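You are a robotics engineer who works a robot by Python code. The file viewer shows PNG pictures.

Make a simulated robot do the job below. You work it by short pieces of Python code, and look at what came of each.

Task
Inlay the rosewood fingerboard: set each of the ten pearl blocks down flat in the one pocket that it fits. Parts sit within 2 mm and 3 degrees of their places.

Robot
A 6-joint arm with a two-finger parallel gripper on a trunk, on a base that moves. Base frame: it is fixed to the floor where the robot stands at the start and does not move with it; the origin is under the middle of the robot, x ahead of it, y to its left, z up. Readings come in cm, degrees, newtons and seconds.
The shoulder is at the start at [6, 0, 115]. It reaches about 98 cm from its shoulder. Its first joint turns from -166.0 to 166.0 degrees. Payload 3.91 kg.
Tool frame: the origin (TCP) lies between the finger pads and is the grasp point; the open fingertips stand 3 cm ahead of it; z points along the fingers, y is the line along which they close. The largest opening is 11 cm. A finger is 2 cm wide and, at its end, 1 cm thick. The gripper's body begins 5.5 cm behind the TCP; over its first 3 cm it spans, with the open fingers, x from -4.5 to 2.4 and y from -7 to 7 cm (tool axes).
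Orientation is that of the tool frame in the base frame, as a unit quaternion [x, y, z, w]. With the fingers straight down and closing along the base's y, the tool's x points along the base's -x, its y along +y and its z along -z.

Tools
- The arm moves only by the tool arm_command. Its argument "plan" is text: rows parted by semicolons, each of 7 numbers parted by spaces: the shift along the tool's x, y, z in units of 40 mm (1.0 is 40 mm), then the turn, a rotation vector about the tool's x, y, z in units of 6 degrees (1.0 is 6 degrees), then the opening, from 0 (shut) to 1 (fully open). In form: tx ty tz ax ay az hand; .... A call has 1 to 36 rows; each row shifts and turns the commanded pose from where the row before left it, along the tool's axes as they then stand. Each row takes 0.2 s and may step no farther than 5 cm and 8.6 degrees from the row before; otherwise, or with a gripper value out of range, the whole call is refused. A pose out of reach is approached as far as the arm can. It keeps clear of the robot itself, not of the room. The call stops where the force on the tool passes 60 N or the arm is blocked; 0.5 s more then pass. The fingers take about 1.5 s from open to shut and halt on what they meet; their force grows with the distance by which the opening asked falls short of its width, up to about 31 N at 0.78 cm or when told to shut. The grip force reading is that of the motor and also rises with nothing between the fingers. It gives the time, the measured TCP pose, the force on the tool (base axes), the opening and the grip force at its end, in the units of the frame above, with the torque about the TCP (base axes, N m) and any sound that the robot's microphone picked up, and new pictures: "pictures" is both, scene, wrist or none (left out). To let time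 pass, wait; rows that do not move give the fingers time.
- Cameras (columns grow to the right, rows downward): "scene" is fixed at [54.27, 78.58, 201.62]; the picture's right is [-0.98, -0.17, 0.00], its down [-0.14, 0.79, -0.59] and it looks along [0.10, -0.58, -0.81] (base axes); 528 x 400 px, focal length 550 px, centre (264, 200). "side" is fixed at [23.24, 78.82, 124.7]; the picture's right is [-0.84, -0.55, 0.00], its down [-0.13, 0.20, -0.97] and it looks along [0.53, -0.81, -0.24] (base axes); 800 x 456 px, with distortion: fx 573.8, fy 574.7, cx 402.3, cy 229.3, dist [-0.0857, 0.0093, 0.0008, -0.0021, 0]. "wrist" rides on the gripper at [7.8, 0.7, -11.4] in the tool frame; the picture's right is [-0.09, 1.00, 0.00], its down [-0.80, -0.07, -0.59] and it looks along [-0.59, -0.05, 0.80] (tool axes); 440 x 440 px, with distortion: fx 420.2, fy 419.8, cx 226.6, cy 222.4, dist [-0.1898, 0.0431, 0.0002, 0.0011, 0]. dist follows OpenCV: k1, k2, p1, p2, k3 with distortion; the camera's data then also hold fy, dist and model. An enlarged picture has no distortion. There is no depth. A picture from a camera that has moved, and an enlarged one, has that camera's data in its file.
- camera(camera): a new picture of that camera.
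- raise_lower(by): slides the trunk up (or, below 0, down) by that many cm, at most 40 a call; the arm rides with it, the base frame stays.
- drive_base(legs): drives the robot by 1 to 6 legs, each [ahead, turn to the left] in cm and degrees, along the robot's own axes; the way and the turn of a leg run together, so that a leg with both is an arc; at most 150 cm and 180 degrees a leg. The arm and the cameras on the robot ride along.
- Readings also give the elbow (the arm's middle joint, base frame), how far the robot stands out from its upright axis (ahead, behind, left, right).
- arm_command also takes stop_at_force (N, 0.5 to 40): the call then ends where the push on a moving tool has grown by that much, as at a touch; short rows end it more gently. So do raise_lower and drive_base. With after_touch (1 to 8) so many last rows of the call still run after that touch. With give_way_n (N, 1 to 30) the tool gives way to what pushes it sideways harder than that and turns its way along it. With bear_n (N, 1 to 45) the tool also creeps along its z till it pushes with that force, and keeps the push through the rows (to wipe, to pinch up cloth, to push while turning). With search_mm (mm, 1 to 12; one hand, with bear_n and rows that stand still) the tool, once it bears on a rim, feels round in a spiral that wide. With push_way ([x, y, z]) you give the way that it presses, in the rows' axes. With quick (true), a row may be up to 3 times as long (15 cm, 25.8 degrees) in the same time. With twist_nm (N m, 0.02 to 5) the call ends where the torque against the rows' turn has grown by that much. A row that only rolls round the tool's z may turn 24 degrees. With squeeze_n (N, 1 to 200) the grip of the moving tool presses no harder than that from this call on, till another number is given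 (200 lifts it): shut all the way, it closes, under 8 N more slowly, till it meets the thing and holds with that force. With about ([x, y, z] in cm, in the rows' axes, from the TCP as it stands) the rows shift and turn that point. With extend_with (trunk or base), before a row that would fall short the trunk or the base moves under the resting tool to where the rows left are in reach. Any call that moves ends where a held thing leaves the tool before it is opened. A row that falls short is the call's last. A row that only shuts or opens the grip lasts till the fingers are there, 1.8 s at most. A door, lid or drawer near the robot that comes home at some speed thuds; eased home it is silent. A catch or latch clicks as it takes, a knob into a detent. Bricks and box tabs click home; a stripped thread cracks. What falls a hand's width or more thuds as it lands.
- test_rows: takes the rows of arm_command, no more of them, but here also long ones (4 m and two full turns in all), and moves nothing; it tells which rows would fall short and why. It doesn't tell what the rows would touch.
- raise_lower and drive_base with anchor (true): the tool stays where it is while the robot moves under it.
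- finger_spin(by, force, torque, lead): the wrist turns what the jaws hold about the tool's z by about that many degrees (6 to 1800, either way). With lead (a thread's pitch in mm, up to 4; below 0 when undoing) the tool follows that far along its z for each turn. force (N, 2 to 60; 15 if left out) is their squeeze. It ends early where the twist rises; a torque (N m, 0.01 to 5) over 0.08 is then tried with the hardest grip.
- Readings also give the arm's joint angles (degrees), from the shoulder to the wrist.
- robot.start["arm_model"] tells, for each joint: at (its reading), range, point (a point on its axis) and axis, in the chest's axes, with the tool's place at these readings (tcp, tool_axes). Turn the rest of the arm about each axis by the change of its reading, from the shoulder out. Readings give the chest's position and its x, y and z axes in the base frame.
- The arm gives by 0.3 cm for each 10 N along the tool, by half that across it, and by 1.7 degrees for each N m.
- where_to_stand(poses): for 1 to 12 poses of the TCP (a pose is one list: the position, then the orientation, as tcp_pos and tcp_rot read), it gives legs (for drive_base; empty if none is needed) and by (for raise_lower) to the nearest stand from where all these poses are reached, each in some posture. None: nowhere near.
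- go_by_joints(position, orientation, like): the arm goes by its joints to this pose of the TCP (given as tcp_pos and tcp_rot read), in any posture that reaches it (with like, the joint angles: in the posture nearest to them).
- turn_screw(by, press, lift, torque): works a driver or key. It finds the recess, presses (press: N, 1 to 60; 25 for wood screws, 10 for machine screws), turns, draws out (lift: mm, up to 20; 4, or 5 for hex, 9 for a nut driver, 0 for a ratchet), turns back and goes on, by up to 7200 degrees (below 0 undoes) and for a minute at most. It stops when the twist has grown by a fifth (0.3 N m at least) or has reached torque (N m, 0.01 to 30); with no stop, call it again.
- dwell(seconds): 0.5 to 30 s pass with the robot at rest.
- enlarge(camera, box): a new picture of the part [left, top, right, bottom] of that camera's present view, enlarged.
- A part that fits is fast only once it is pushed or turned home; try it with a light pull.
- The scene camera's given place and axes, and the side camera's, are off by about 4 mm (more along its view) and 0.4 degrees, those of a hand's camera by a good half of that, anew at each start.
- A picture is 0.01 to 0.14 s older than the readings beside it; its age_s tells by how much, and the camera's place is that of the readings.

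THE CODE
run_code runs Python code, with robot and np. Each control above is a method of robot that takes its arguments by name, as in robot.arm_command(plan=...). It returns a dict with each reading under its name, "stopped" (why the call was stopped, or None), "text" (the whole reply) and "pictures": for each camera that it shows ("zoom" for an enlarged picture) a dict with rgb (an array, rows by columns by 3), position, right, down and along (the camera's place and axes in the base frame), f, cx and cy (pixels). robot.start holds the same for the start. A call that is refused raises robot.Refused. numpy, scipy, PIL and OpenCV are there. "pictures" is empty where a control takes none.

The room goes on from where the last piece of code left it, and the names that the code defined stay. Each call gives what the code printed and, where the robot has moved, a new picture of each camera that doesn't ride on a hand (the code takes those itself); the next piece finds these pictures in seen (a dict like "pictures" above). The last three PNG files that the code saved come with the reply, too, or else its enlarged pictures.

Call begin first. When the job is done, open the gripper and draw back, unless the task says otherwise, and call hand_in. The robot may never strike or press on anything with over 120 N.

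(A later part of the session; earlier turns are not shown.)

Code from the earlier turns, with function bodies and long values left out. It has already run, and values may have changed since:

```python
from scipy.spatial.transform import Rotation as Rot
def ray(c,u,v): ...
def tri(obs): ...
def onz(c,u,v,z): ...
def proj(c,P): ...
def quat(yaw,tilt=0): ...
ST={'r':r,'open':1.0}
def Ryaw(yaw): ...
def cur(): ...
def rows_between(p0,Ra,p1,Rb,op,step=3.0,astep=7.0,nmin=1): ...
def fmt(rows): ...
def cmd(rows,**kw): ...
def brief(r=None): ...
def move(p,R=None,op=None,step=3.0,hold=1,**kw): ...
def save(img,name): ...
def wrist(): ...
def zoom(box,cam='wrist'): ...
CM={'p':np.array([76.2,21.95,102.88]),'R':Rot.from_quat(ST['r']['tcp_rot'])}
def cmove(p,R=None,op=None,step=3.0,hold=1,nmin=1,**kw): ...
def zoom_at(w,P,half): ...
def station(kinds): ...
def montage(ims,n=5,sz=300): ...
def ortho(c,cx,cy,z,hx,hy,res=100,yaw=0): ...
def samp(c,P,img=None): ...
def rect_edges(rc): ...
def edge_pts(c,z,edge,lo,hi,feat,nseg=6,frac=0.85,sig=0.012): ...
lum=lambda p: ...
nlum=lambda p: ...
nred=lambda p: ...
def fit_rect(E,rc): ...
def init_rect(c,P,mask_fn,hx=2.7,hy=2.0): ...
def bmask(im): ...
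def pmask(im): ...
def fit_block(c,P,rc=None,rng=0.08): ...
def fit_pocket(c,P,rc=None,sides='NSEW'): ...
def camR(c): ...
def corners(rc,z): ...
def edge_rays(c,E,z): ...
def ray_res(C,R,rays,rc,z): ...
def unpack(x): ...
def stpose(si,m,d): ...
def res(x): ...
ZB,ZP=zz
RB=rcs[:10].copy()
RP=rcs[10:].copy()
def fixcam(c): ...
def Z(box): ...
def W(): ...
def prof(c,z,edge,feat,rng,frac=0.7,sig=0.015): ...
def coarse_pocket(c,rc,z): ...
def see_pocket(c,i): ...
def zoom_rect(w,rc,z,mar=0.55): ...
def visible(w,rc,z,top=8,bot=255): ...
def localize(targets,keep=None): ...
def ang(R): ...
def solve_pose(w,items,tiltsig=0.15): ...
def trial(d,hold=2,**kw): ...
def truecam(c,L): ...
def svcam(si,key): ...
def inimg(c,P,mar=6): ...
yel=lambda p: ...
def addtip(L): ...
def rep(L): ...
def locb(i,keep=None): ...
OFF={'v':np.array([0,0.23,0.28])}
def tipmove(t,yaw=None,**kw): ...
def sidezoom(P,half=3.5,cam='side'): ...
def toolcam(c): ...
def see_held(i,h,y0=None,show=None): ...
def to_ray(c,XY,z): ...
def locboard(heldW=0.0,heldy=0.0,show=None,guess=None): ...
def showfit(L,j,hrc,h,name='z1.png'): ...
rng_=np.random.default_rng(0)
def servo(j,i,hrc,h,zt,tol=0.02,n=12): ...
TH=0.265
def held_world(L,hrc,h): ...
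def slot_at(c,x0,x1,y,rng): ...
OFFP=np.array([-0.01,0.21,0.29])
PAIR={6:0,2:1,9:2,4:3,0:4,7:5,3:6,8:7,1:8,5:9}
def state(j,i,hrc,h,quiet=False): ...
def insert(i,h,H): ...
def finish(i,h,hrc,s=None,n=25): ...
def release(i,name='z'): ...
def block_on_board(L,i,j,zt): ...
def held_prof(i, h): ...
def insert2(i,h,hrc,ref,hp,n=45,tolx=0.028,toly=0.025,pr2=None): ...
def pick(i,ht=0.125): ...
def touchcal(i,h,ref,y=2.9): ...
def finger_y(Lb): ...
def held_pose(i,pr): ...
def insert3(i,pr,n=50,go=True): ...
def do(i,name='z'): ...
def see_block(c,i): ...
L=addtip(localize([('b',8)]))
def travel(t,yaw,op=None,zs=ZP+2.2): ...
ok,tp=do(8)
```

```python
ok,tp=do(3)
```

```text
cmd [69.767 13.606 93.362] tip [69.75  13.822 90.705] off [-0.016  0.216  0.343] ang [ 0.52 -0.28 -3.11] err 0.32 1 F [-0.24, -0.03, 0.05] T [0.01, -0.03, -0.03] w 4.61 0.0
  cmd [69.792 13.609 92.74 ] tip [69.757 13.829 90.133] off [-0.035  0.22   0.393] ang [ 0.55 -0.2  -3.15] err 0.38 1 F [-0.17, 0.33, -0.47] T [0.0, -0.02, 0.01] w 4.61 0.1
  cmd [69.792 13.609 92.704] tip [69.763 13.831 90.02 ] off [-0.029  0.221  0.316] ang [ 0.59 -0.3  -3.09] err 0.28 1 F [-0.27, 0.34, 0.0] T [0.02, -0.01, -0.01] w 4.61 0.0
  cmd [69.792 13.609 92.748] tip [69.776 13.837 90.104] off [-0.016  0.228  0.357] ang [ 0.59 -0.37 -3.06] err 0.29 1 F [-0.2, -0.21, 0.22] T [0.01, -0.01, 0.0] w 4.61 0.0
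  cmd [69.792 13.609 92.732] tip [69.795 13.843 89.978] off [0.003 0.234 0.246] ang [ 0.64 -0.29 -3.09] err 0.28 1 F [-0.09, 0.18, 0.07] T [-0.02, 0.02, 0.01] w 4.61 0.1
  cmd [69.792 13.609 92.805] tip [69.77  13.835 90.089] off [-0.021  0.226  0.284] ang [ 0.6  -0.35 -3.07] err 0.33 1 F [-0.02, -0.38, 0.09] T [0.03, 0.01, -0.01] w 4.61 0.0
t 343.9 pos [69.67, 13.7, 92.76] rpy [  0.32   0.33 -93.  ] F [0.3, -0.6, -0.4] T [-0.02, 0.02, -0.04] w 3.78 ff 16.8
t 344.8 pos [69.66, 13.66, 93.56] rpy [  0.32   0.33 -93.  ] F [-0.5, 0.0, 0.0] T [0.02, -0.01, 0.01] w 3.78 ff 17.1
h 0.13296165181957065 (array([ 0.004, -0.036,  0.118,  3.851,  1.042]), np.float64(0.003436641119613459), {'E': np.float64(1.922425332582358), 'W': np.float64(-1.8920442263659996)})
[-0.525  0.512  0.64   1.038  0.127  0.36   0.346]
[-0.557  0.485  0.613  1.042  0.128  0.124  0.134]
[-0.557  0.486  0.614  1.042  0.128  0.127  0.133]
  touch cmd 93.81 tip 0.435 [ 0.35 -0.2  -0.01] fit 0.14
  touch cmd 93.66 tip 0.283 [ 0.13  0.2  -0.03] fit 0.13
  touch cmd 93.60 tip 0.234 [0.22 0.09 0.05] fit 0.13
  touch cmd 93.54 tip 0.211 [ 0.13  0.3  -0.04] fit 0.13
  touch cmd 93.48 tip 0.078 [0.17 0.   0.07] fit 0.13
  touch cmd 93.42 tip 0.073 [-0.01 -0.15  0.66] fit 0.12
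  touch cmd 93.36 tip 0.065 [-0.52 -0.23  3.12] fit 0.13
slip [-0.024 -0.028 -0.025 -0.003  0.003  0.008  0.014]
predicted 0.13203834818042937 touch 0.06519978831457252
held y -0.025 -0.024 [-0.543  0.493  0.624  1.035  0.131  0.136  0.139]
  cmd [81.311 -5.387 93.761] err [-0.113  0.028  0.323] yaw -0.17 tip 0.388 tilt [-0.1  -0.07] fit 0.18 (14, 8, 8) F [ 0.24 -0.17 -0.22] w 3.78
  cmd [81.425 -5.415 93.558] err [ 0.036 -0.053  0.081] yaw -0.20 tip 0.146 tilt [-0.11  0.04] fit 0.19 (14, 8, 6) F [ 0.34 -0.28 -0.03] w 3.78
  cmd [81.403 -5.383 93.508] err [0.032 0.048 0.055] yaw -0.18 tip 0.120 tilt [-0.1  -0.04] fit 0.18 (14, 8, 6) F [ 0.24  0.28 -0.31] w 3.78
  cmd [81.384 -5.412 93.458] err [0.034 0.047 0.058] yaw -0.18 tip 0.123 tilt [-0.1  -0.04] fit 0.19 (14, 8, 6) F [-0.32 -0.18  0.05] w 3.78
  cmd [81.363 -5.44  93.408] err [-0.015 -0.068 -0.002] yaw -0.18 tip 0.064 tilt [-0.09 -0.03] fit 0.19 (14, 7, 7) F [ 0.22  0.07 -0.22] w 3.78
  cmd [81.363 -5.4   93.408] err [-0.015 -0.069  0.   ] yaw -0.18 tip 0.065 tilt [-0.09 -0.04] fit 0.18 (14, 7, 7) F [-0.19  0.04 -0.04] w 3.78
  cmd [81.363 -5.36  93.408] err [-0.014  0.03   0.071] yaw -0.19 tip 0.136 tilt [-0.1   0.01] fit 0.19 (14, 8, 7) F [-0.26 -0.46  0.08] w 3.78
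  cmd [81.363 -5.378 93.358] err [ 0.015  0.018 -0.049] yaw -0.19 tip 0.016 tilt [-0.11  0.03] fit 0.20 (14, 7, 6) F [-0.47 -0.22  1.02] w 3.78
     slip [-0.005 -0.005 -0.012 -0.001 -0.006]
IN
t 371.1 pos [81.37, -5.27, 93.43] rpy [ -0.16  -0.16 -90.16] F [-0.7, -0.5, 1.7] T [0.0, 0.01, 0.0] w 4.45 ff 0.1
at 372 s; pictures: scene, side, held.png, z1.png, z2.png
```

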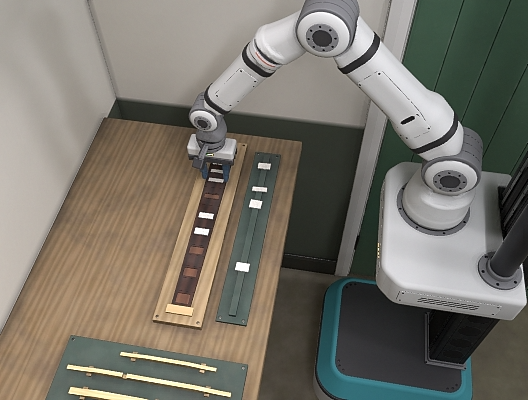

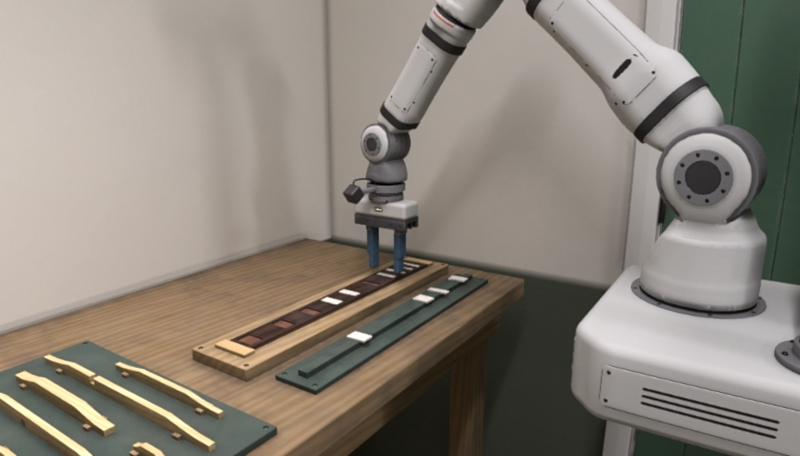

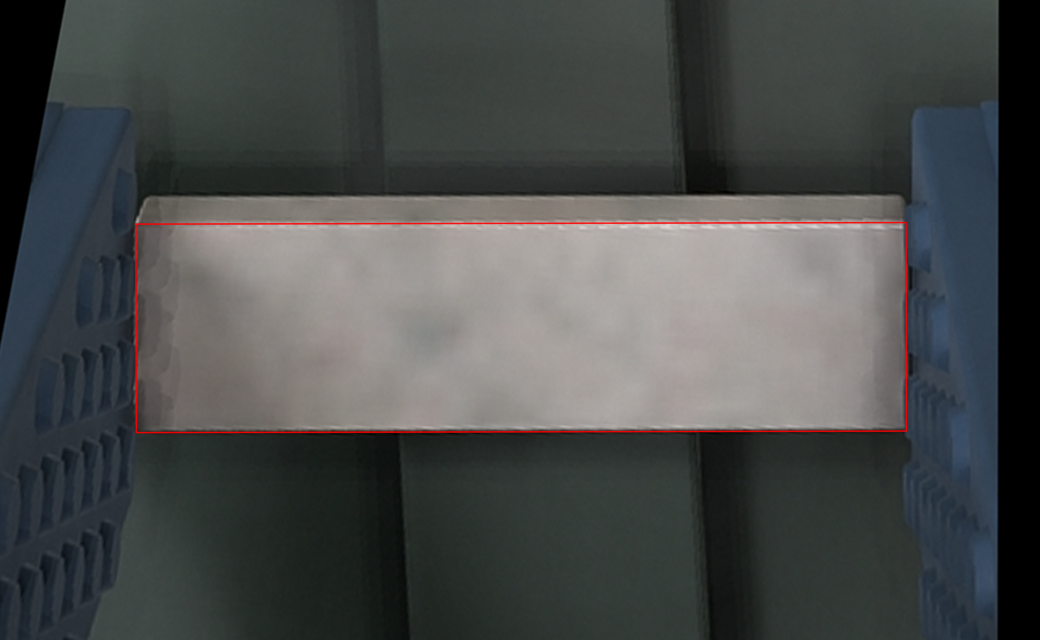

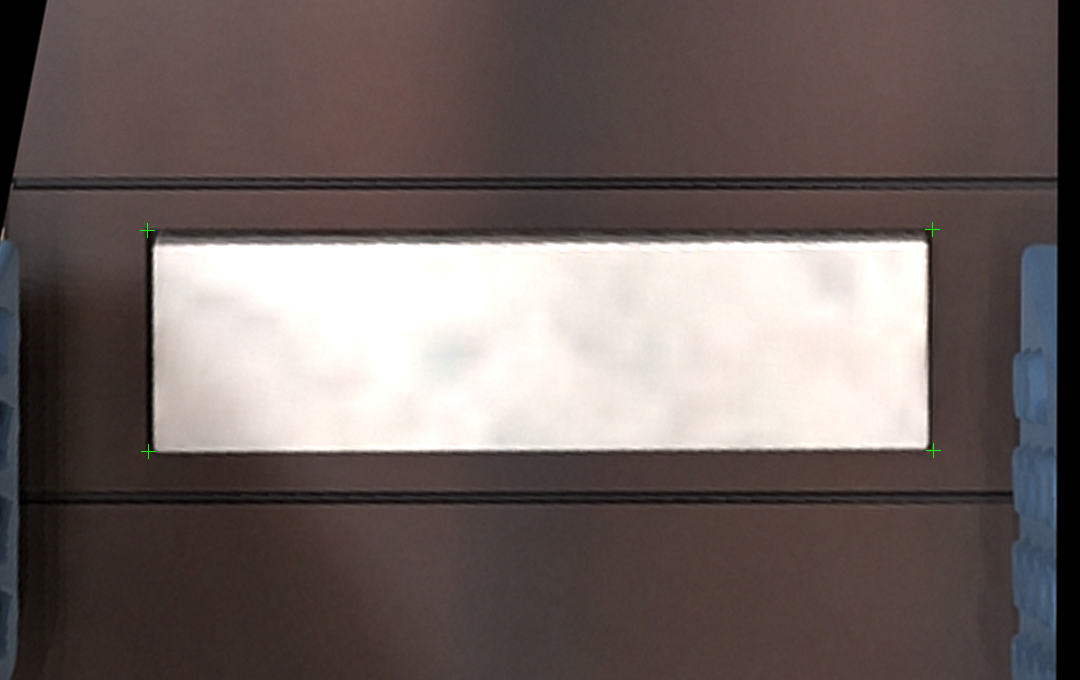

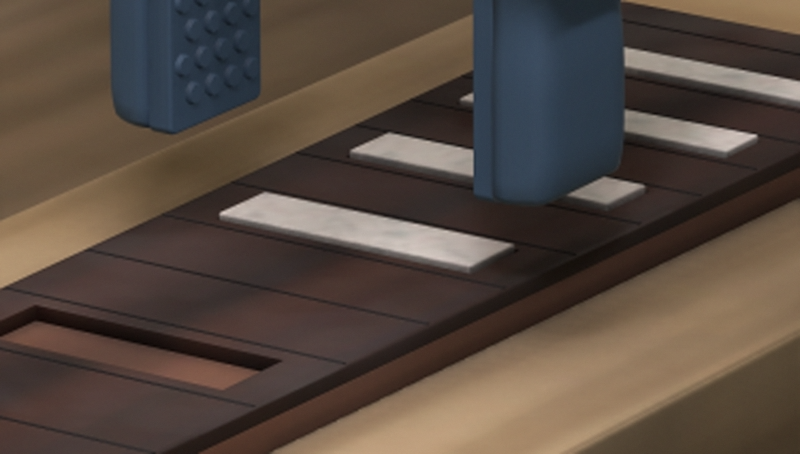

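```python
ok,tp=do(7)
```

```text
cmd [69.772 -4.821 93.362] tip [69.74  -4.621 90.689] off [-0.032  0.2    0.327] ang [ 0.23 -0.22  2.92] err 0.35 1 F [-0.11, -0.38, 0.19] T [-0.03, -0.02, 0.0] w 4.46 0.0
  cmd [69.814 -4.8   92.755] tip [69.671 -4.662 89.991] off [-0.142  0.139  0.236] ang [ 0.29 -0.21  2.92] err 0.30 1 F [0.13, 0.34, -0.47] T [0.02, 0.01, -0.01] w 4.46 0.1
  cmd [69.879 -4.764 92.819] tip [69.78  -4.647 90.075] off [-0.099  0.117  0.256] ang [ 0.27 -0.25  2.94] err 0.40 1 F [-0.06, 0.0, 0.33] T [0.0, -0.02, 0.01] w 4.46 0.2
t 379.9 pos [69.85, -4.9, 92.9] rpy [  0.24  -0.09 -87.08] F [0.4, -0.6, -0.5] T [-0.07, 0.0, -0.01] w 3.6 ff 17.5
t 380.8 pos [69.76, -4.72, 93.57] rpy [  0.24  -0.09 -87.08] F [-0.2, 0.0, 0.7] T [-0.01, -0.01, 0.0] w 3.6 ff 17.2
h 0.14727824620119634 (array([-0.   ,  0.024,  0.111,  3.693,  1.235]), np.float64(0.10490409005333415), {'E': np.float64(1.8448894563715457), 'W': np.float64(-1.7218174630080438)})
[-0.571  0.66   0.787  1.231  0.127  0.346  0.359]
[-0.593  0.641  0.768  1.234  0.127  0.084  0.139]
[-0.593  0.642  0.769  1.235  0.127  0.078  0.14 ]
  touch cmd 93.81 tip 0.451 [-0.15  0.06 -0.18] fit 0.15
  touch cmd 93.66 tip 0.282 [0.21 0.04 0.19] fit 0.12
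  touch cmd 93.60 tip 0.287 [ 0.    0.03 -0.2 ] fit 0.12
  touch cmd 93.54 tip 0.257 [ 0.03  0.06 -0.12] fit 0.13
  touch cmd 93.48 tip 0.178 [ 0.35  0.13 -0.15] fit 0.14
  touch cmd 93.42 tip 0.068 [0.18 0.12 1.03] fit 0.14
slip [-0.022 -0.016 -0.018  0.007 -0.002  0.175  0.121]
predicted 0.11772175379880367 touch 0.0677615392565798
held y 0.033 0.035 [-0.586  0.652  0.778  1.238  0.125  0.249  0.268]
  cmd [81.31  -0.295 93.761] err [-0.127 -0.003  0.269] yaw -0.32 tip 0.337 tilt [ 0.01 -0.26] fit 0.27 (14, 8, 9) F [ 0.22 -0.01 -0.32] w 3.6
  cmd [81.437 -0.292 93.612] err [0.04  0.018 0.15 ] yaw 0.18 tip 0.218 tilt [ 0.02 -0.1 ] fit 0.29 (12, 8, 7) F [-0.17 -0.14 -0.04] w 3.6
  cmd [81.413 -0.303 93.562] err [ 0.077 -0.079  0.123] yaw 0.19 tip 0.191 tilt [-0.01 -0.2 ] fit 0.36 (14, 8, 7) F [ 0.12 -0.33 -0.15] w 3.6
  cmd [81.373 -0.263 93.562] err [0.077 0.021 0.094] yaw 0.20 tip 0.162 tilt [ 0.02 -0.28] fit 0.31 (12, 8, 7) F [-0.18  0.02 -0.06] w 3.6
  cmd [81.333 -0.276 93.562] err [-0.002  0.005  0.164] yaw 0.18 tip 0.232 tilt [ 0.01 -0.12] fit 0.27 (12, 8, 8) F [0.36 0.01 0.06] w 3.6
  cmd [81.333 -0.276 93.512] err [0.016 0.005 0.135] yaw 0.18 tip 0.203 tilt [ 0.02 -0.13] fit 0.29 (12, 8, 8) F [-0.14 -0.36  0.32] w 3.6
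  cmd [81.333 -0.276 93.462] err [0.035 0.008 0.009] yaw 0.19 tip 0.076 tilt [ 0.01 -0.21] fit 0.29 (12, 8, 7) F [-0.01  0.13 -0.16] w 3.6
  cmd [81.312 -0.276 93.412] err [-0.047 -0.007 -0.019] yaw 0.18 tip 0.049 tilt [ 0.02 -0.18] fit 0.29 (12, 8, 8) F [ 0.16  0.07 -0.34] w 3.6
  cmd [81.34  -0.276 93.362] err [-0.046 -0.007 -0.018] yaw 0.19 tip 0.050 tilt [ 0.02 -0.18] fit 0.29 (12, 8, 8) F [-0.05 -0.14 -0.31] w 3.6
  cmd [81.367 -0.276 93.312] err [-0.046 -0.007 -0.018] yaw 0.19 tip 0.050 tilt [ 0.02 -0.18] fit 0.28 (12, 8, 8) F [-0.01  0.1  -0.25] w 3.6
  cmd [81.395 -0.276 93.262] err [-0.026 -0.007 -0.043] yaw 0.19 tip 0.024 tilt [ 0.03 -0.12] fit 0.27 (12, 7, 8) F [-0.14 -0.21  0.47] w 3.6
IN
t 409.0 pos [81.4, -0.15, 93.46] rpy [  0.08  -0.08 -89.92] F [1.6, -0.6, 0.6] T [0.0, 0.02, 0.03] w 4.32 ff 0.0
at 410 s; pictures: scene, side, held.png, z1.png, z2.png
```

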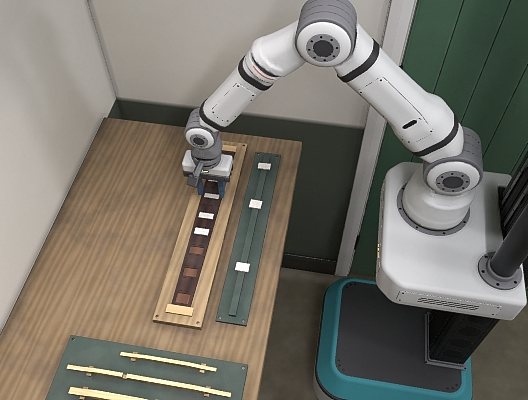

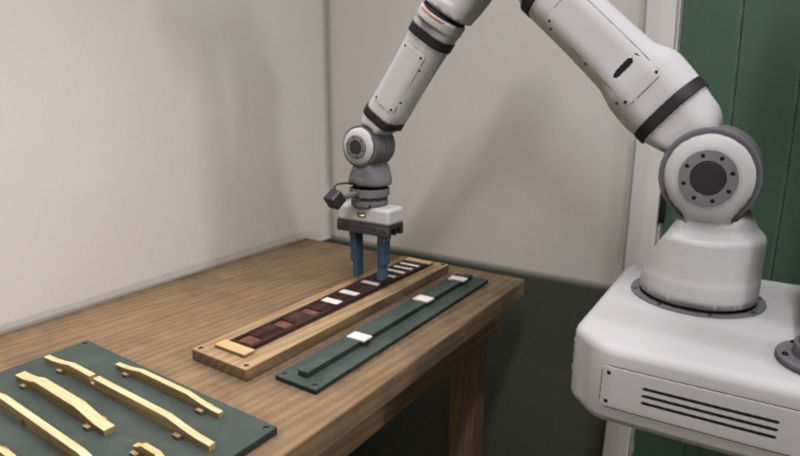

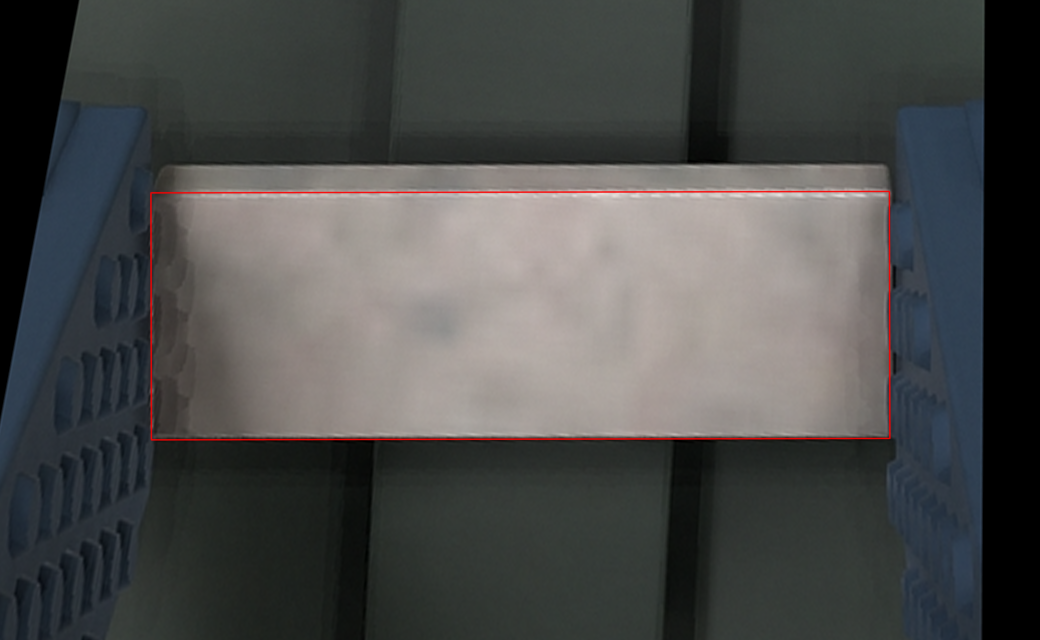

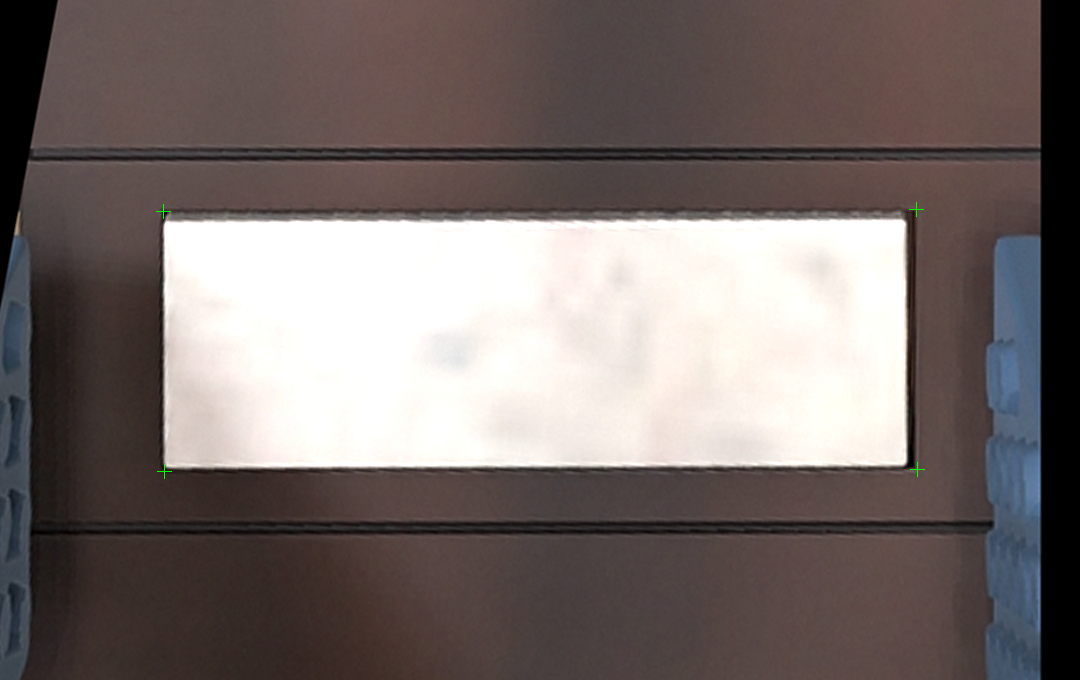

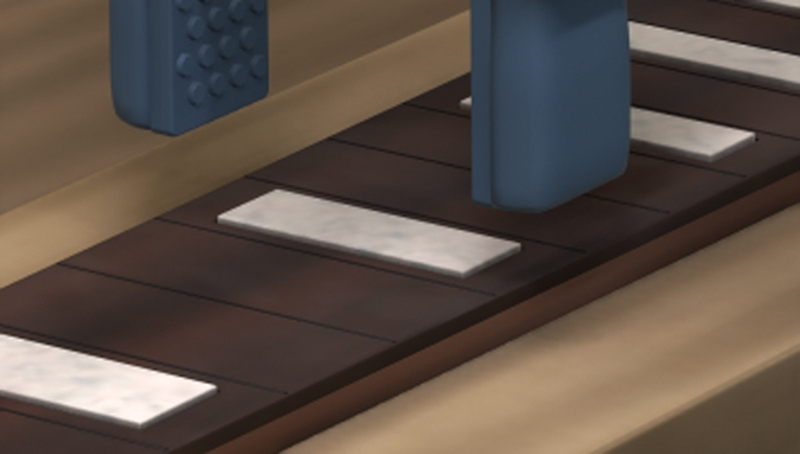

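```python
ok,tp=do(9)
```

```text
cmd [ 69.916 -12.596  93.362] tip [ 69.746 -12.465  90.73 ] off [-0.17   0.131  0.367] ang [ 0.32 -0.14  3.24] err 0.39 1 F [0.23, -0.17, -0.13] T [0.02, 0.0, 0.01] w 4.03 0.0
  cmd [ 70.095 -12.508  92.715] tip [ 69.952 -12.424  90.105] off [-0.142  0.084  0.39 ] ang [ 0.41 -0.01  3.17] err 0.41 1 F [0.13, 0.23, -0.08] T [-0.03, -0.02, 0.01] w 4.03 0.0
  cmd [ 70.095 -12.508  92.699] tip [ 69.938 -12.423  90.122] off [-0.156  0.084  0.423] ang [ 0.4  -0.03  3.18] err 0.37 1 F [0.06, -0.23, 0.24] T [-0.01, -0.01, -0.02] w 4.03 0.0
  cmd [ 70.095 -12.508  92.671] tip [ 69.944 -12.322  90.076] off [-0.15   0.185  0.405] ang [ 0.42 -0.14  3.23] err 0.42 1 F [-0.07, -0.16, 0.07] T [-0.02, 0.0, 0.0] w 4.03 0.0
t 419.2 pos [69.95, -12.45, 92.68] rpy [  0.     0.16 -86.84] F [0.1, -0.2, 0.5] T [0.01, -0.01, 0.0] w 3.09 ff 17.0
t 420.1 pos [70.11, -12.46, 93.45] rpy [  0.     0.16 -86.84] F [0.5, -0.3, -0.5] T [-0.02, -0.02, -0.03] w 3.09 ff 16.7
h 0.14618452859610898 (array([-0.048, -0.062, -0.072,  3.3  ,  1.856]), np.float64(0.14603834064676433), {'E': np.float64(1.6090837874880766), 'W': np.float64(-1.5673343750545505)})
[-0.977  0.871  0.993  1.848  0.122  0.012  0.043]
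[-0.989  0.865  0.988  1.854  0.122 -0.075 -0.011]
[-0.99   0.866  0.989  1.856  0.123 -0.071 -0.011]
  touch cmd 93.81 tip 0.575 [ 0.5   0.12 -0.17] fit 0.12
  touch cmd 93.66 tip 0.340 [-0.04  0.   -0.11] fit 0.15
  touch cmd 93.51 tip 0.151 [ 0.09 -0.36  0.23] fit 0.12
  touch cmd 93.45 tip 0.152 [0.06 0.04 0.  ] fit 0.12
  touch cmd 93.39 tip 0.062 [-0.37  0.39  1.2 ] fit 0.14
slip [-0.019 -0.018 -0.018  0.002 -0.001  0.347  0.25 ]
predicted 0.11881547140389104 touch 0.06182364380137528
held y -0.049 -0.047 [-0.975  0.876  0.999  1.851  0.123  0.27   0.254]
  cmd [81.311 15.913 93.761] err [ 0.145 -0.072  0.389] yaw -0.23 tip 0.451 tilt [ 0.37 -0.19] fit 0.28 (10, 8, 9) F [0.07 0.15 0.07] w 3.09
  cmd [81.166 15.985 93.492] err [-0.123  0.115  0.122] yaw -0.20 tip 0.184 tilt [ 0.4  -0.27] fit 0.32 (12, 8, 8) F [-0.06  0.03 -0.24] w 3.09
  cmd [81.206 15.945 93.492] err [-0.082 -0.016  0.194] yaw 0.29 tip 0.256 tilt [ 0.39 -0.25] fit 0.33 (10, 8, 8) F [ 0.22 -0.05 -0.18] w 3.09
  cmd [81.246 15.945 93.492] err [-0.082 -0.014  0.191] yaw 0.29 tip 0.253 tilt [ 0.39 -0.25] fit 0.33 (10, 8, 8) F [-0.08 -0.01 -0.15] w 3.09
  cmd [81.286 15.945 93.492] err [-0.066 -0.008  0.159] yaw -0.21 tip 0.221 tilt [ 0.39 -0.13] fit 0.33 (10, 8, 8) F [ 0.17  0.19 -0.34] w 3.09
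  cmd [81.326 15.945 93.442] err [-0.068  0.095  0.129] yaw -0.21 tip 0.191 tilt [ 0.39 -0.18] fit 0.33 (12, 8, 8) F [-0.17 -0.06  0.01] w 3.09
  cmd [81.366 15.905 93.442] err [-0.02   0.005  0.065] yaw -0.21 tip 0.127 tilt [ 0.38 -0.25] fit 0.31 (12, 8, 8) F [ 0.09 -0.26 -0.25] w 3.09
  cmd [81.366 15.905 93.392] err [-0.006  0.009  0.034] yaw -0.21 tip 0.096 tilt [ 0.38 -0.25] fit 0.30 (12, 8, 8) F [-0.16 -0.21 -0.09] w 3.09
  cmd [81.366 15.905 93.342] err [ 0.029 -0.087  0.008] yaw -0.21 tip 0.070 tilt [ 0.37 -0.17] fit 0.32 (10, 8, 8) F [ 0.   -0.03  0.04] w 3.09
  cmd [81.349 15.945 93.342] err [ 0.028  0.018 -0.023] yaw 0.29 tip 0.039 tilt [ 0.38 -0.16] fit 0.33 (12, 8, 8) F [0.16 0.13 0.02] w 3.09
IN
t 446.7 pos [81.46, 15.95, 93.52] rpy [  0.24   0.08 -89.84] F [-0.5, -0.4, 0.2] T [0.01, 0.05, 0.02] w 3.83 ff 0.1
at 448 s; pictures: scene, side, held.png, z1.png, z2.png
```

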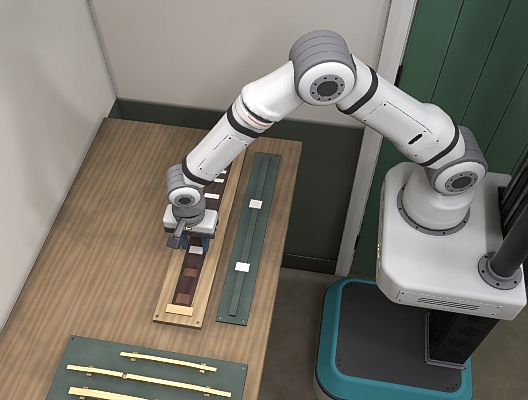

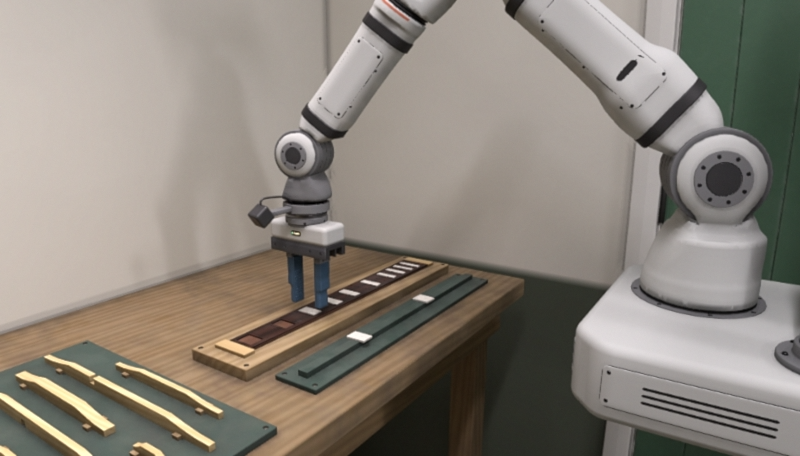

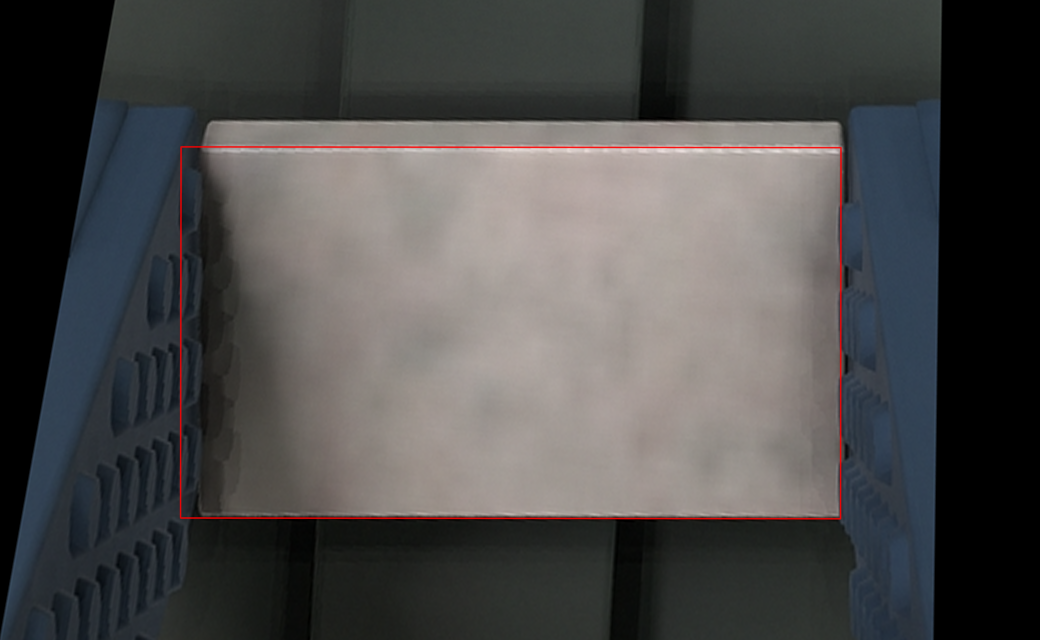

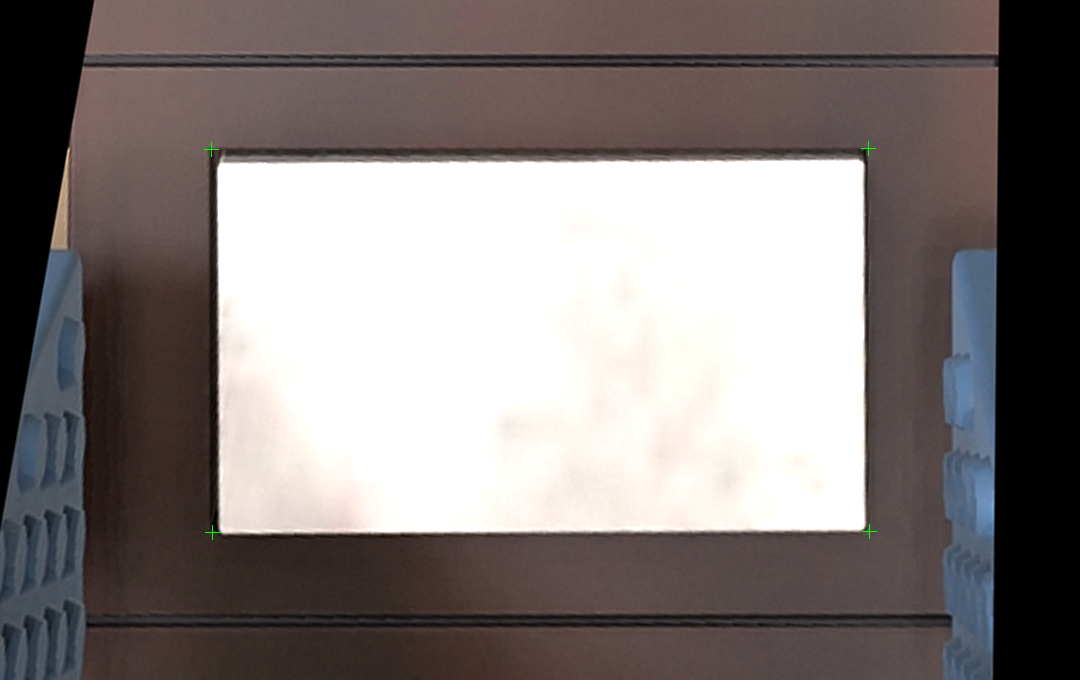

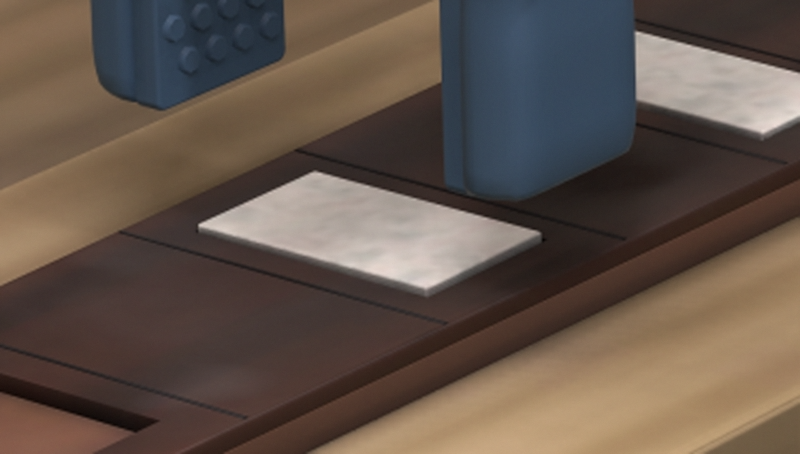

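```python
ok,tp=do(2)
```

```text
cmd [69.768 18.212 93.362] tip [69.745 18.518 90.8  ] off [-0.023  0.307  0.438] ang [ 0.41 -0.23  0.12] err 0.40 1 F [0.21, 0.11, 0.2] T [-0.01, -0.01, -0.02] w 3.83 0.1
  cmd [69.799 18.125 92.644] tip [69.78  18.391 90.015] off [-0.02   0.266  0.371] ang [ 0.55 -0.21  0.11] err 0.41 1 F [0.14, -0.28, -0.1] T [-0.03, -0.01, -0.02] w 3.83 0.1
  cmd [69.799 18.125 92.691] tip [69.781 18.395 90.11 ] off [-0.019  0.27   0.418] ang [ 0.56 -0.25  0.11] err 0.40 1 F [0.26, 0.31, 0.34] T [0.05, -0.02, -0.02] w 3.83 0.0
  cmd [69.799 18.125 92.672] tip [69.78  18.391 90.102] off [-0.019  0.266  0.43 ] ang [ 0.54 -0.24  0.1 ] err 0.39 1 F [0.13, -0.03, 0.23] T [0.0, -0.01, -0.02] w 3.83 0.1
t 456.4 pos [69.67, 18.27, 92.85] rpy [  0.24   0.08 -89.84] F [0.1, 0.1, -0.2] T [0.0, 0.01, 0.0] w 2.96 ff 17.8
t 457.3 pos [69.62, 18.14, 93.54] rpy [  0.24   0.08 -89.84] F [-1.1, -0.9, -1.1] T [0.02, 0.02, 0.0] w 2.96 ff 16.9
h 0.12042805115332555 (array([-0.083,  0.013, -0.307,  3.213,  2.089]), np.float64(0.20892275941376925), {'E': np.float64(1.5382244643326846), 'W': np.float64(-1.7275919819406664)})
[-1.     1.081  1.197  2.081  0.116  0.137  0.089]
[-1.032  1.056  1.173  2.089  0.117 -0.289 -0.239]
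[-1.032  1.057  1.174  2.089  0.117 -0.286 -0.237]
  touch cmd 93.81 tip 0.521 [ 0.26 -0.04 -0.1 ] fit 0.15
  touch cmd 93.66 tip 0.396 [-0.13 -0.26 -0.12] fit 0.14
  touch cmd 93.51 tip 0.270 [-0.02  0.1   0.16] fit 0.13
  touch cmd 93.45 tip 0.135 [-0.31  0.04 -0.22] fit 0.12
  touch cmd 93.39 tip 0.107 [-0.02  0.1  -0.09] fit 0.12
  touch cmd 93.33 tip 0.082 [-0.19  1.02  2.83] fit 0.14
slip [-0.008 -0.012 -0.011 -0.004  0.001  0.452  0.395]
predicted 0.14457194884667446 touch 0.08236659932660473
held y 0.036 0.037 [-1.002  1.075  1.193  2.077  0.118  0.158  0.149]
  cmd [81.314 21.77  93.761] err [-0.053  0.04   0.324] yaw -0.28 tip 0.406 tilt [ 0.41 -0.05] fit 0.54 (10, 8, 8) F [-0.05 -0.01 -0.29] w 2.96
  cmd [81.367 21.729 93.558] err [ 0.076 -0.039  0.208] yaw -0.29 tip 0.290 tilt [ 0.41 -0.07] fit 0.54 (10, 8, 8) F [ 0.02 -0.09 -0.14] w 2.96
  cmd [81.291 21.768 93.47 ] err [ 0.012 -0.046  0.108] yaw 0.21 tip 0.190 tilt [ 0.42 -0.08] fit 0.55 (10, 8, 8) F [0.27 0.02 0.02] w 2.96
  cmd [81.291 21.796 93.42 ] err [ 0.009 -0.048  0.106] yaw 0.21 tip 0.188 tilt [ 0.42 -0.08] fit 0.56 (10, 8, 8) F [-0.24  0.02 -0.09] w 2.96
  cmd [81.291 21.825 93.37 ] err [0.014 0.058 0.067] yaw 0.21 tip 0.149 tilt [0.41 0.04] fit 0.54 (12, 7, 8) F [ 0.05  0.08 -0.12] w 2.96
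  cmd [81.291 21.79  93.32 ] err [0.015 0.057 0.069] yaw 0.23 tip 0.151 tilt [0.42 0.06] fit 0.48 (11, 7, 8) F [-0.18 -0.1  -0.1 ] w 2.96
  cmd [81.291 21.756 93.27 ] err [-0.04  -0.057 -0.019] yaw -0.27 tip 0.063 tilt [ 0.42 -0.05] fit 0.56 (12, 7, 8) F [0.26 0.25 0.28] w 2.96
  cmd [81.315 21.79  93.22 ] err [ 0.044 -0.035 -0.024] yaw -0.28 tip 0.058 tilt [0.41 0.04] fit 0.54 (12, 7, 8) F [-1.22 -0.01  0.56] w 2.96
  cmd [81.289 21.811 93.17 ] err [ 0.009 -0.024 -0.05 ] yaw 0.20 tip 0.032 tilt [ 0.43 -0.07] fit 0.55 (12, 7, 8) F [1.01 0.44 2.79] w 2.96
IN
t 484.1 pos [81.36, 21.92, 93.31] rpy [  0.16   0.32 -89.84] F [1.7, 1.0, 3.6] T [-0.04, 0.06, -0.01] w 3.63 ff 0.1
at 485 s; pictures: scene, side, held.png, z1.png, z2.png
```

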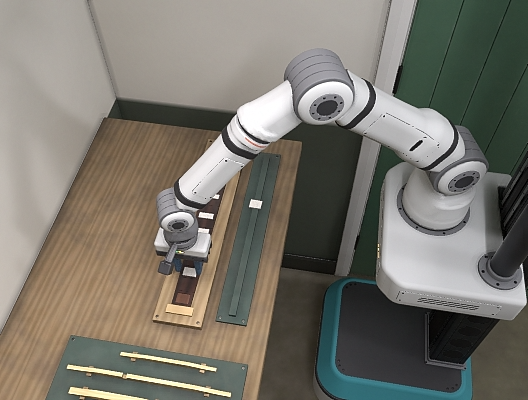

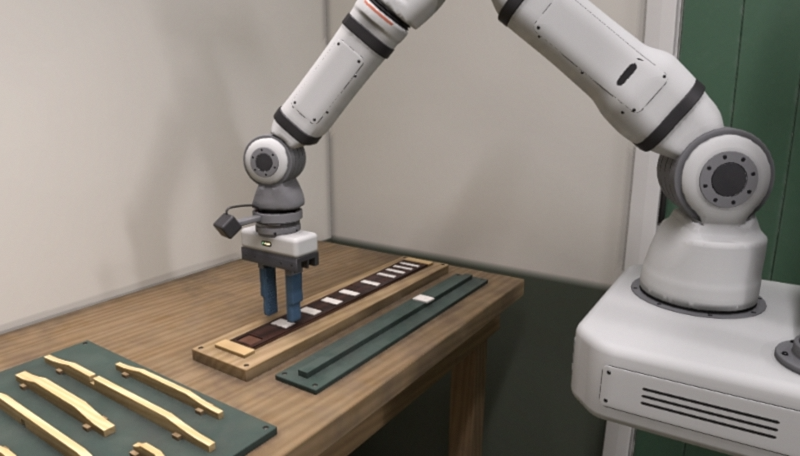

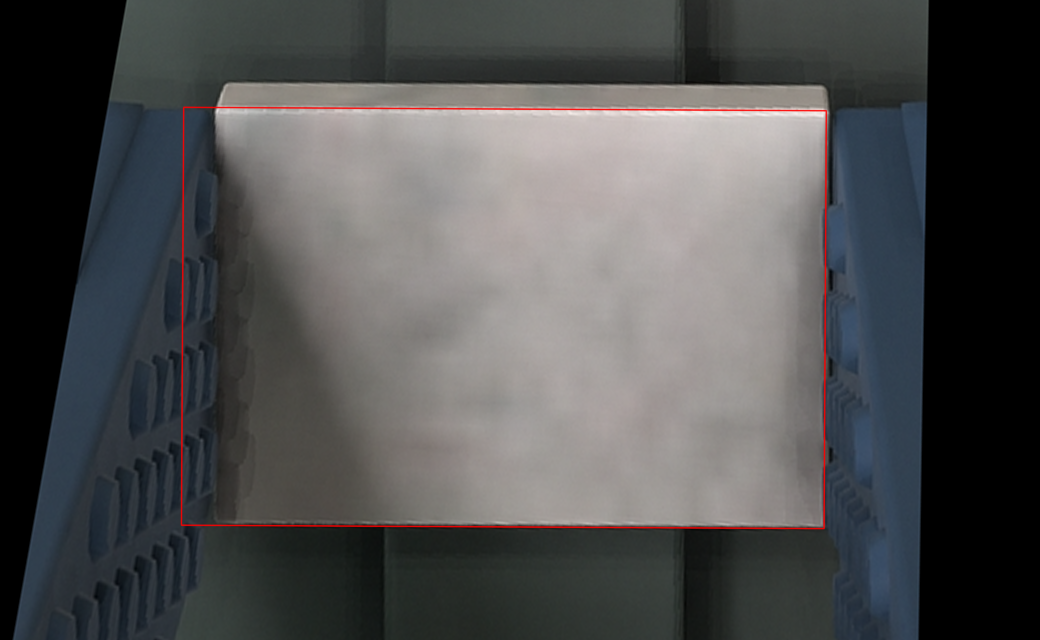

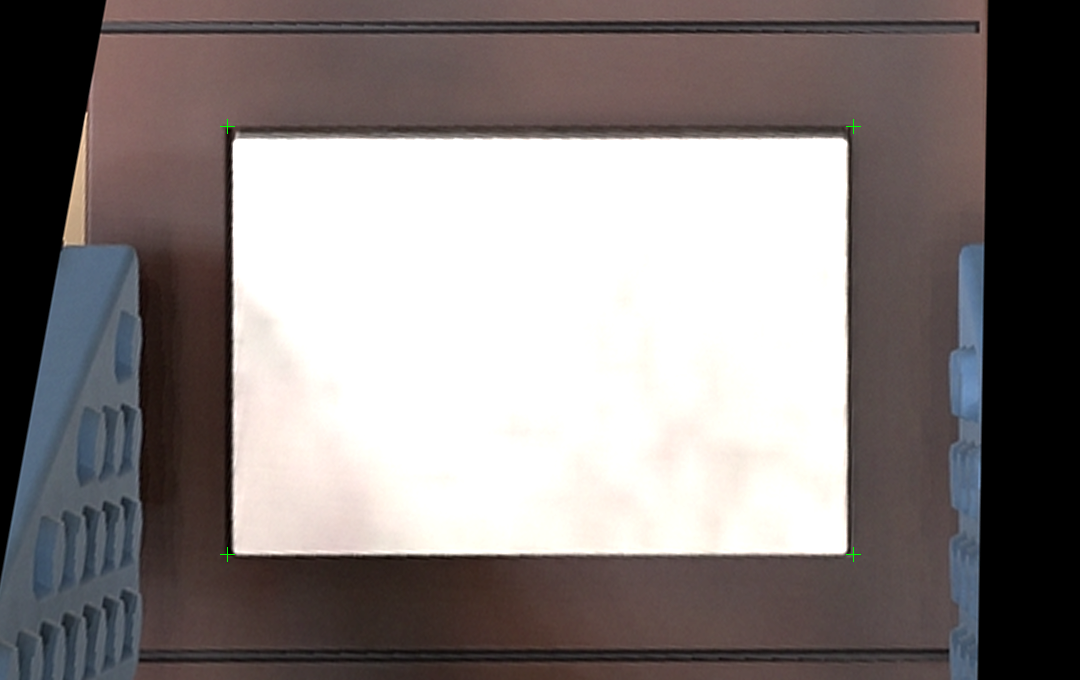

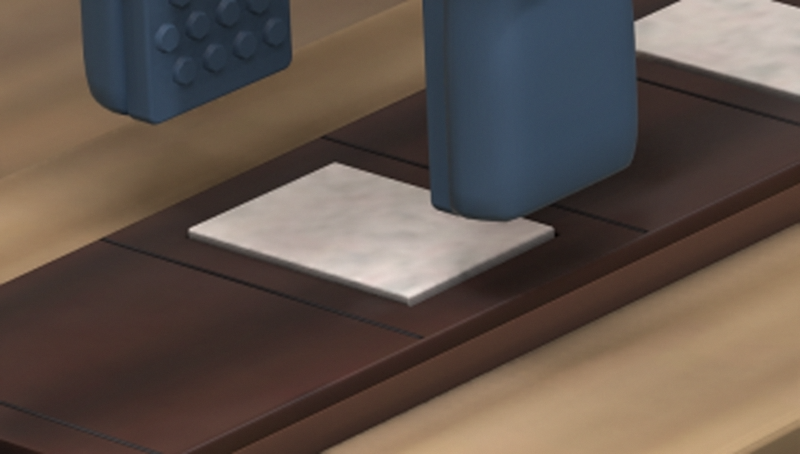

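```python
OFF['v']=OFFP.copy();travel([RP[0][0],RP[0][1],ZP+0.5],0.05,zs=ZP+1.5)
L0=addtip(localize([('p',0)]));rep(L0)
c=truecam(Z([120,0,320,200]),L0);save(c['rgb'],'z2.png');c0_=c
im=ortho(c,81.31,30.3,ZP,3.6,3.4,140);save(np.clip(im*1.2,0,255).astype(np.uint8),'z1.png')
```

```text
cmd [81.323 28.466 93.861] tip [81.457 28.597 91.146] off [0.134 0.132 0.285] ang [ 0.22 -0.13  0.15] err 0.32 1 F [0.1, 0.32, -0.17] T [-0.04, -0.05, -0.01] w 3.68 0.0
at 488 s; pictures: scene, side, z2.png, z1.png
```

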